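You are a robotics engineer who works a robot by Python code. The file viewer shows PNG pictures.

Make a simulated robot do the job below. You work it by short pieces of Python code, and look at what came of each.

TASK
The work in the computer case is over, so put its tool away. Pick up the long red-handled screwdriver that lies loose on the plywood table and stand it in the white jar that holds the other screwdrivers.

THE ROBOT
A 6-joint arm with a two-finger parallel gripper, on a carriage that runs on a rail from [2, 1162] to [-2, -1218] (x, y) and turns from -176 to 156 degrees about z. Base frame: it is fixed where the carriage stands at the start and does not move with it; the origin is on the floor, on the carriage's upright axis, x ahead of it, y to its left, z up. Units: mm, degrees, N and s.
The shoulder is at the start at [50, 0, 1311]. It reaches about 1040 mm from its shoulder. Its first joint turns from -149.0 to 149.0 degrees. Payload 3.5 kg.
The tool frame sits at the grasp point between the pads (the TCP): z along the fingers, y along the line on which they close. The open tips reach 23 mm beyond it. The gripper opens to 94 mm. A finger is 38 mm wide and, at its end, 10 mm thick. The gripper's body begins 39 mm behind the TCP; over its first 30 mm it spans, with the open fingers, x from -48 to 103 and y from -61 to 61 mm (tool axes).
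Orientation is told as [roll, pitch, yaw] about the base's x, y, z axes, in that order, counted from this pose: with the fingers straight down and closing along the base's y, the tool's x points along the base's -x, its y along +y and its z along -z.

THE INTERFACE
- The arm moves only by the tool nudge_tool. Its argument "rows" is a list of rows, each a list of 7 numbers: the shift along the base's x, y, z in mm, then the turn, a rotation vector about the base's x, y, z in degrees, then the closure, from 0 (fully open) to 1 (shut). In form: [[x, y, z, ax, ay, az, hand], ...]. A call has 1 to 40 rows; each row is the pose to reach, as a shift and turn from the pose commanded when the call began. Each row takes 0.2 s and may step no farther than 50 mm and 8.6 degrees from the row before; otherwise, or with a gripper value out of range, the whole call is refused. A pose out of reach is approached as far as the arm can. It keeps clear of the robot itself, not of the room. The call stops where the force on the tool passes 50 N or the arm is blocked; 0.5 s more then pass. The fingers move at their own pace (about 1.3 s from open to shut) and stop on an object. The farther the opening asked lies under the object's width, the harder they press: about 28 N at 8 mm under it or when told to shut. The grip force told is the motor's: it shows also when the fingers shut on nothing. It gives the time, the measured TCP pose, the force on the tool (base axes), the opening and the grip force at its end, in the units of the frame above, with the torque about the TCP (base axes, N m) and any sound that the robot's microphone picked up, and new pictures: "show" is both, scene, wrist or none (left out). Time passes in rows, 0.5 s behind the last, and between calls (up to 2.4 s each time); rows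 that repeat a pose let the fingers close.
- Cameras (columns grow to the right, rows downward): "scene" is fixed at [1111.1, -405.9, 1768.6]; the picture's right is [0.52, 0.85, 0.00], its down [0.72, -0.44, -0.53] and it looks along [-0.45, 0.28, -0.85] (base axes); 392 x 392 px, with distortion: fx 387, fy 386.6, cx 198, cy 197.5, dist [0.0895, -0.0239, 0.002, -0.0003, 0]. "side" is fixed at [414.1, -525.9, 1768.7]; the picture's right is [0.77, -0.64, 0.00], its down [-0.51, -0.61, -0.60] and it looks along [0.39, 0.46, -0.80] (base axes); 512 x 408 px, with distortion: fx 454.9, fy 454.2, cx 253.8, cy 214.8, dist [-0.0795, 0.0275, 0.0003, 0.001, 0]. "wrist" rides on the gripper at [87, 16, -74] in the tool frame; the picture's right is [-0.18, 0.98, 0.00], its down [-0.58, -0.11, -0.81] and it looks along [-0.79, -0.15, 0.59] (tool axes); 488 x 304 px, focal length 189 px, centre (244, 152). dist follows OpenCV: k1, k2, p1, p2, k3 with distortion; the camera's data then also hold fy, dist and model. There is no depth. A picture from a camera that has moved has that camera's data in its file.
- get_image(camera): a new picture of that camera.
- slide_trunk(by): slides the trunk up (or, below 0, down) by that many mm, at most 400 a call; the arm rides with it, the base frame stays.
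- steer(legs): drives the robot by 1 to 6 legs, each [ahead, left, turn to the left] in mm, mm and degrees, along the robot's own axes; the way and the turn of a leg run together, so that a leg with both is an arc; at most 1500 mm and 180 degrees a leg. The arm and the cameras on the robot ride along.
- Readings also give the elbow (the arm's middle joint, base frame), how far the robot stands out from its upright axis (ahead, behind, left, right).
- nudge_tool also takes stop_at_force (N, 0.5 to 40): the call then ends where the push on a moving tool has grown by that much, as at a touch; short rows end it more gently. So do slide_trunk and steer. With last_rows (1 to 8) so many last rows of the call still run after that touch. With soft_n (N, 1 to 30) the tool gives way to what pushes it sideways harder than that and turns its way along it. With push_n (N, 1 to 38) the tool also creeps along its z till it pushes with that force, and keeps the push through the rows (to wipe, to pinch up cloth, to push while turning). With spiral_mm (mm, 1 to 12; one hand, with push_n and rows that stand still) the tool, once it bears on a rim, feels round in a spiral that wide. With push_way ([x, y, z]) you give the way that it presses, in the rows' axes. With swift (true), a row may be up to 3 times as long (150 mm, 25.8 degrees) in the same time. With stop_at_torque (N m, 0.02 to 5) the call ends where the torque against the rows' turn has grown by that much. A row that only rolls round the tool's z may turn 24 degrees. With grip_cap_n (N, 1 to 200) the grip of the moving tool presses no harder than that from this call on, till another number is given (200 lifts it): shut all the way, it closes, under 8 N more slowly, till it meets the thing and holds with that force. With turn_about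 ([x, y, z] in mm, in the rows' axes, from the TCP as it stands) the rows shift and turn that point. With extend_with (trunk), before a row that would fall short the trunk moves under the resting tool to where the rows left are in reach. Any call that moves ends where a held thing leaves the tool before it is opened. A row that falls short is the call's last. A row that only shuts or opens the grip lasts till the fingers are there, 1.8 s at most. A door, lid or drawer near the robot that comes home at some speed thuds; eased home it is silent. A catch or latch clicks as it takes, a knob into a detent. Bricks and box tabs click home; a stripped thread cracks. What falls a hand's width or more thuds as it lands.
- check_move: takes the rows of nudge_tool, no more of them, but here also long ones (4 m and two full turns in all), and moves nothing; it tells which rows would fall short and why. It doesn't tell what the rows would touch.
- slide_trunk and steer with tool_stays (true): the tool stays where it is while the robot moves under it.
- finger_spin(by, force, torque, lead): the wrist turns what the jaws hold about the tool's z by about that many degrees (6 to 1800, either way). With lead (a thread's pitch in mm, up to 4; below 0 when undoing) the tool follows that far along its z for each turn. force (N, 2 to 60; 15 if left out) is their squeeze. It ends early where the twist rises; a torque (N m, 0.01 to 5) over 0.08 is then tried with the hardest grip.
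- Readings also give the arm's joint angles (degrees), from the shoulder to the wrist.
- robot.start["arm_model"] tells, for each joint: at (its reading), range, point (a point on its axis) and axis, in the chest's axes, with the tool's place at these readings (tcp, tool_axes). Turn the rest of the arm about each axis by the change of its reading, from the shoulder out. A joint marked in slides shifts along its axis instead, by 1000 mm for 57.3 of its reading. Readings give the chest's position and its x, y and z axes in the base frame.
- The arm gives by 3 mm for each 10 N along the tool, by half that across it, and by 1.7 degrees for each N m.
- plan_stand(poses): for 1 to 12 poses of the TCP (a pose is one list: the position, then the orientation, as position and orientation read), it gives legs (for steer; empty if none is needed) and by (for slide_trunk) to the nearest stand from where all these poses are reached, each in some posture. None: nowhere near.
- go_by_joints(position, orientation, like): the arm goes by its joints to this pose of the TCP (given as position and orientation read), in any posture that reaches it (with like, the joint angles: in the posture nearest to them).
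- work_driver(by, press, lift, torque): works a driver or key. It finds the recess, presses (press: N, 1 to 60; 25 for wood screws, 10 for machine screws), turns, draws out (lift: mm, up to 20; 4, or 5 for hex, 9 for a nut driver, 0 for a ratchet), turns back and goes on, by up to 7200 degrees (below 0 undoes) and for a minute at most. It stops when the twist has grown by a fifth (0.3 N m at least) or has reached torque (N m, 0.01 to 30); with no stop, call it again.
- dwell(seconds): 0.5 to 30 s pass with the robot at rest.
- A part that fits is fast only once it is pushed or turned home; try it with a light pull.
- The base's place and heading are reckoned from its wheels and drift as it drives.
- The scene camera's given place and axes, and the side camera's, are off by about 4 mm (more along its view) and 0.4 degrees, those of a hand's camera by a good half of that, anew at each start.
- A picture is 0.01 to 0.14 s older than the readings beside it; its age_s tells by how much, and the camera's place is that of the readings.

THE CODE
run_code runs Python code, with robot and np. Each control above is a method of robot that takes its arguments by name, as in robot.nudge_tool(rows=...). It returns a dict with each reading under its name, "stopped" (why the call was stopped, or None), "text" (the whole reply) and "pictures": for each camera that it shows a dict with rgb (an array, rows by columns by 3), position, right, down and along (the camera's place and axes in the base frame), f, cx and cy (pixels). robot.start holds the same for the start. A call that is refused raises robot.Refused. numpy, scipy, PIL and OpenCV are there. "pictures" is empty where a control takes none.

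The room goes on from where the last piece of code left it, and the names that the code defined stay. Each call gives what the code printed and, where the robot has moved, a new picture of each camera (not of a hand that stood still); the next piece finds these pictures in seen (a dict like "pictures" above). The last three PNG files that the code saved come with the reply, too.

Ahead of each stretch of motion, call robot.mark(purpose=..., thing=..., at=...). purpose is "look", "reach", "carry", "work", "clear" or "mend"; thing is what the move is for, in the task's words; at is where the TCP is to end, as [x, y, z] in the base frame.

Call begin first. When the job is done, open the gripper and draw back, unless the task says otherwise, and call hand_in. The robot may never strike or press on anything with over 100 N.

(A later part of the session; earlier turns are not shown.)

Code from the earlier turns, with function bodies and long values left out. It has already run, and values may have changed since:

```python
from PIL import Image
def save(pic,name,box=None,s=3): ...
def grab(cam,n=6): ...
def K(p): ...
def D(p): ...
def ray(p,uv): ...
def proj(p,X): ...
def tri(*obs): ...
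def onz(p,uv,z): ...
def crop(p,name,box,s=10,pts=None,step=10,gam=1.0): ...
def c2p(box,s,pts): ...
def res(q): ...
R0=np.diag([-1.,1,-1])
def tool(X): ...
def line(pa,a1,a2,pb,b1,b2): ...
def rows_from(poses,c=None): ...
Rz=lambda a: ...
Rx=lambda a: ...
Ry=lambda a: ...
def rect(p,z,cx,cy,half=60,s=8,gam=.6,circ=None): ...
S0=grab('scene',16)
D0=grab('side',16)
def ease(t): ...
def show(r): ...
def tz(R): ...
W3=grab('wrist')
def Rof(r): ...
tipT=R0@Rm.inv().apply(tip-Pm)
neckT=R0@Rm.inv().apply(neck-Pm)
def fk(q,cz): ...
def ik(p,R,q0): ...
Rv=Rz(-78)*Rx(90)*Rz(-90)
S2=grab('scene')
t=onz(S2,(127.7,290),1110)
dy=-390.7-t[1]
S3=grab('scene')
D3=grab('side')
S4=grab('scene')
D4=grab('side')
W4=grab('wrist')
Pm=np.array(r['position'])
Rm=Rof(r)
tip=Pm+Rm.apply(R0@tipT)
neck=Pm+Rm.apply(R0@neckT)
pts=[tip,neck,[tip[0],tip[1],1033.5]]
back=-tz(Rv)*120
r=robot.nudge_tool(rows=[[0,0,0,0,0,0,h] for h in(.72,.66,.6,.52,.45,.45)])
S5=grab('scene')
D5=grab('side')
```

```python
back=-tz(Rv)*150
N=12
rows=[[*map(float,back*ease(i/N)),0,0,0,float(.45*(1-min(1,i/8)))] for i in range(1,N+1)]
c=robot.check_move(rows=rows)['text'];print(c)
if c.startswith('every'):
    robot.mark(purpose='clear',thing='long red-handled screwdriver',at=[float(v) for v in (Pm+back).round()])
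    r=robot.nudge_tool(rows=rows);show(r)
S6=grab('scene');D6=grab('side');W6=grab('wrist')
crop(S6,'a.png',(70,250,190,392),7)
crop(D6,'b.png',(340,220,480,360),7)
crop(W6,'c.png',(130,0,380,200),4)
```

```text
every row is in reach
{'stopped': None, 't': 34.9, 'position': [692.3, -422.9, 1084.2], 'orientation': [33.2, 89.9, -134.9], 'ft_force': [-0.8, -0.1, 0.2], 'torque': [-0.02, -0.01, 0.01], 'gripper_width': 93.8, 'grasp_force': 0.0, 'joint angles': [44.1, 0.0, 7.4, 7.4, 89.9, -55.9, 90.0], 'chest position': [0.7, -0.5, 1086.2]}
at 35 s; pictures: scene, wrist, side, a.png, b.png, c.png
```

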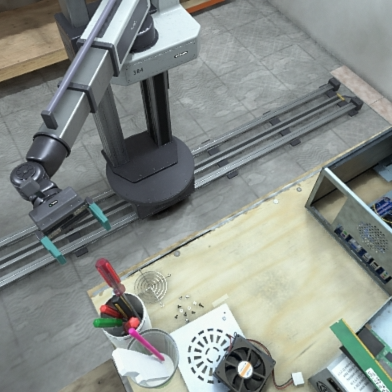

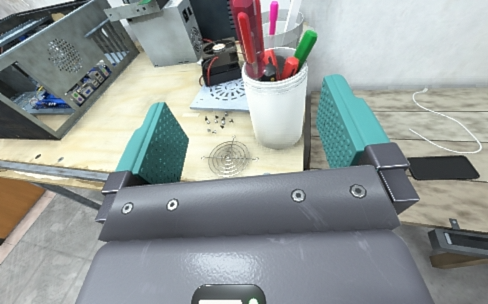

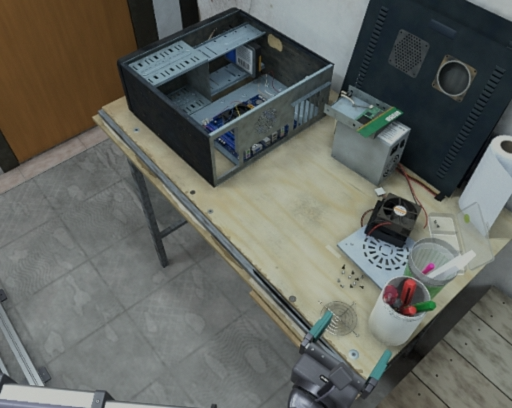

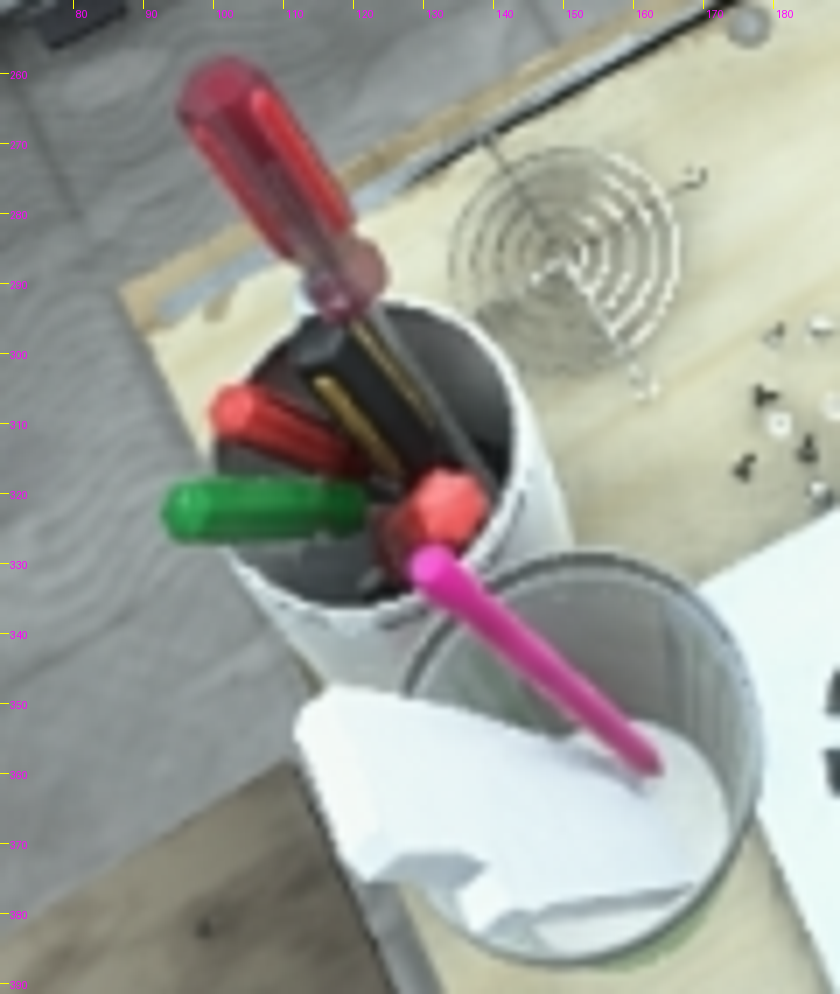

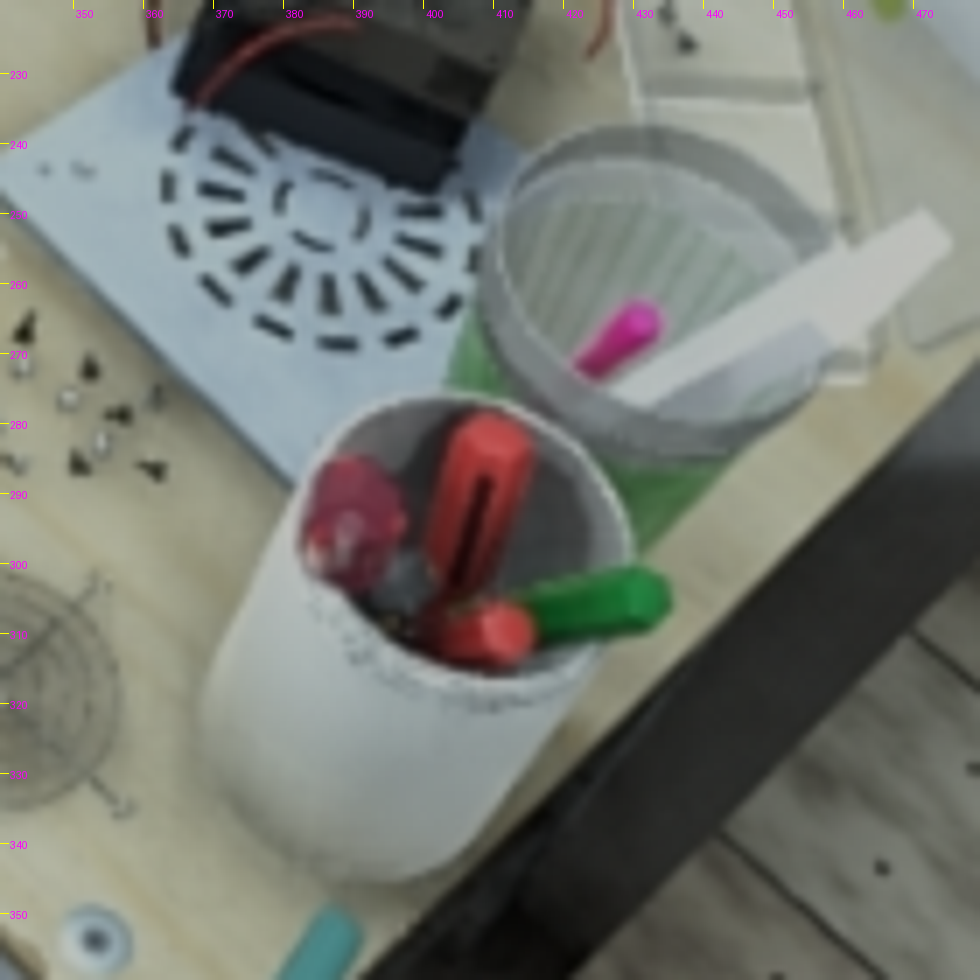

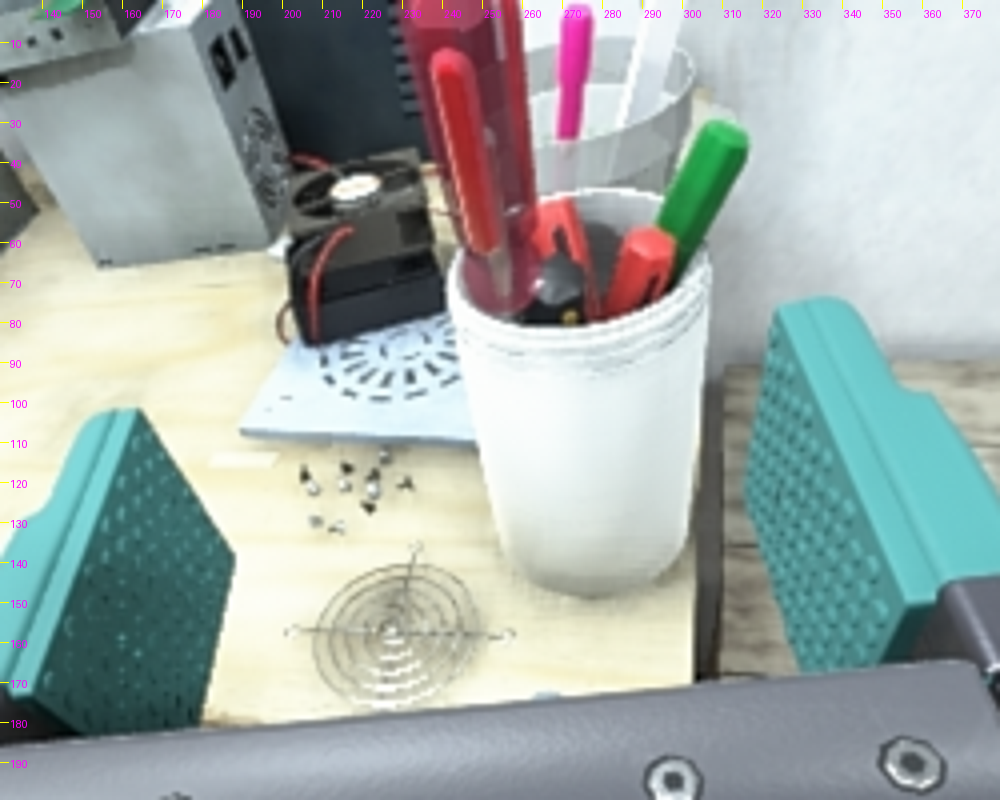

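```python
r=robot.dwell(seconds=3);show(r)
S7=grab('scene');D7=grab('side')
top,e=tri((S7,(101,263.5)),(D7,(390,290.5)));nk=onz(S7,(119.5,290),1048);print(top,e,nk,np.degrees(np.arccos((top-nk)[2]/np.linalg.norm(top-nk))))
Image.fromarray(np.hstack([p['rgb'][250:350,85:160] for p in(S0,S6,S7)]).astype(np.uint8)).resize((1350,600),Image.BICUBIC).save('a.png')
def cen(p):
    a=p['rgb'][252:285,88:125];m=np.clip(a[...,0]-a[...,1]-30,0,40);v,u=np.indices(m.shape);return (m*u).sum()/m.sum(),(m*v).sum()/m.sum()
print(cen(S6),cen(S7))
Image.fromarray(np.clip(np.abs(D7['rgb']-D0['rgb'])*4,0,255).astype(np.uint8)).resize((1024,816)).save('b.png')
```

```text
{'stopped': None, 't': 37.9, 'position': [692.4, -423.0, 1084.1], 'orientation': [30.9, 89.9, -137.2], 'ft_force': [0.4, -0.3, 1.7], 'torque': [0.05, 0.02, 0.01], 'gripper_width': 93.8, 'grasp_force': 0.0, 'joint angles': [44.1, 0.0, 7.4, 7.4, 89.9, -55.9, 90.0], 'chest position': [0.7, -0.5, 1086.2]}
[ 793.9 -410.7 1124.4] [2.1, 2.1] [ 824.5 -405.4 1048. ] 22.121095473650012
(np.float64(18.768623391071895), np.float64(18.42390716504164)) (np.float64(18.774057543512843), np.float64(18.434973977235874))
at 38 s; pictures: scene, wrist, side, a.png, b.png
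```

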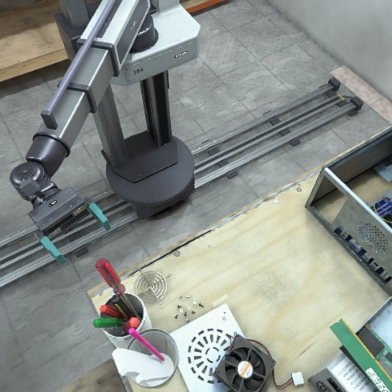

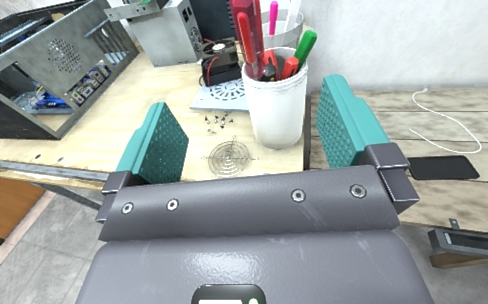

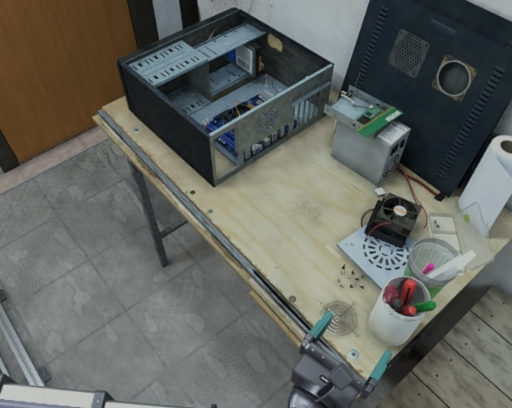

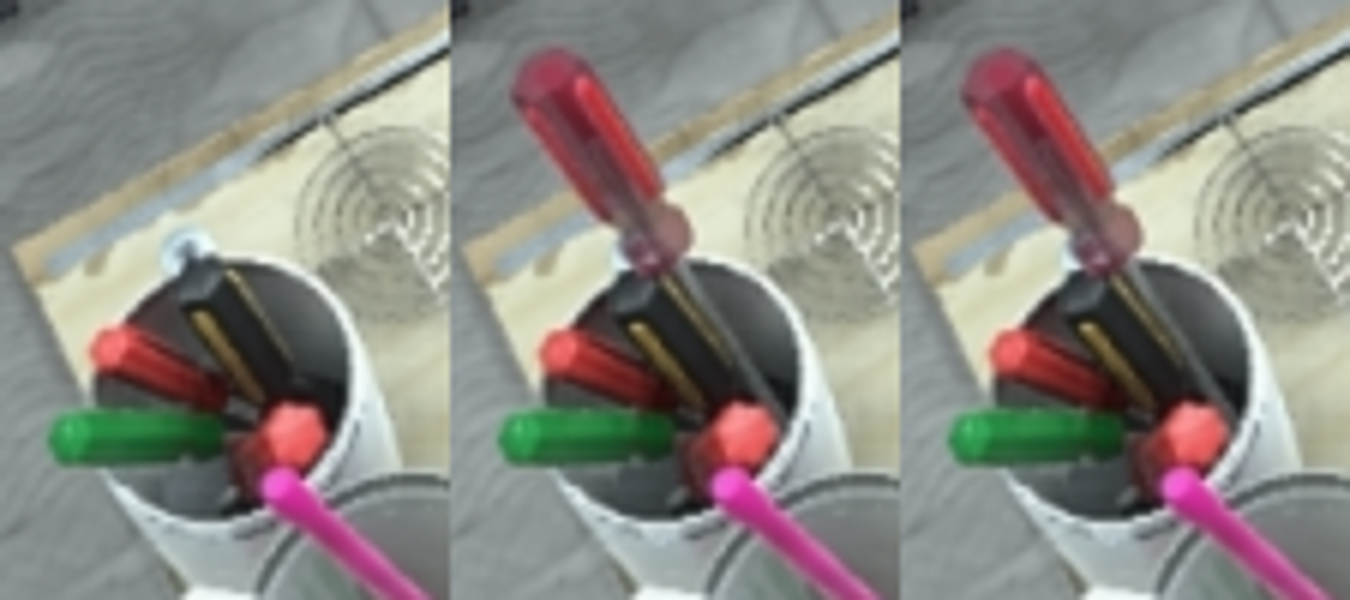

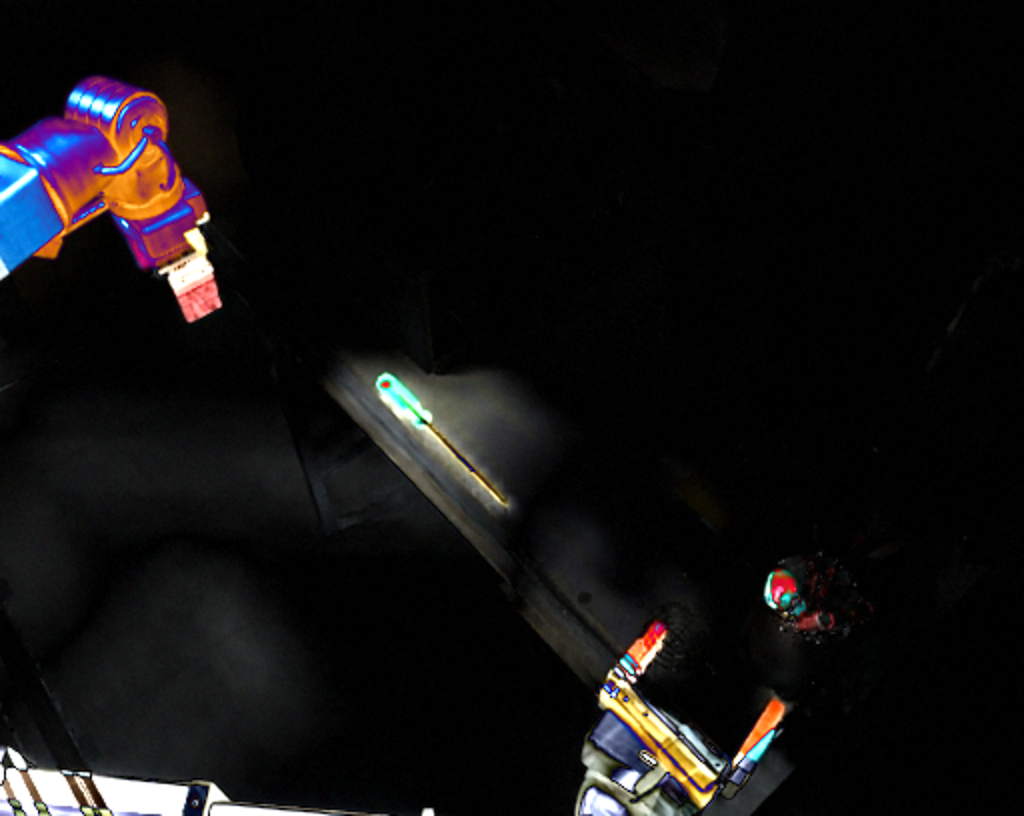

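Request:
hand_in()

```text
Handed in.
```

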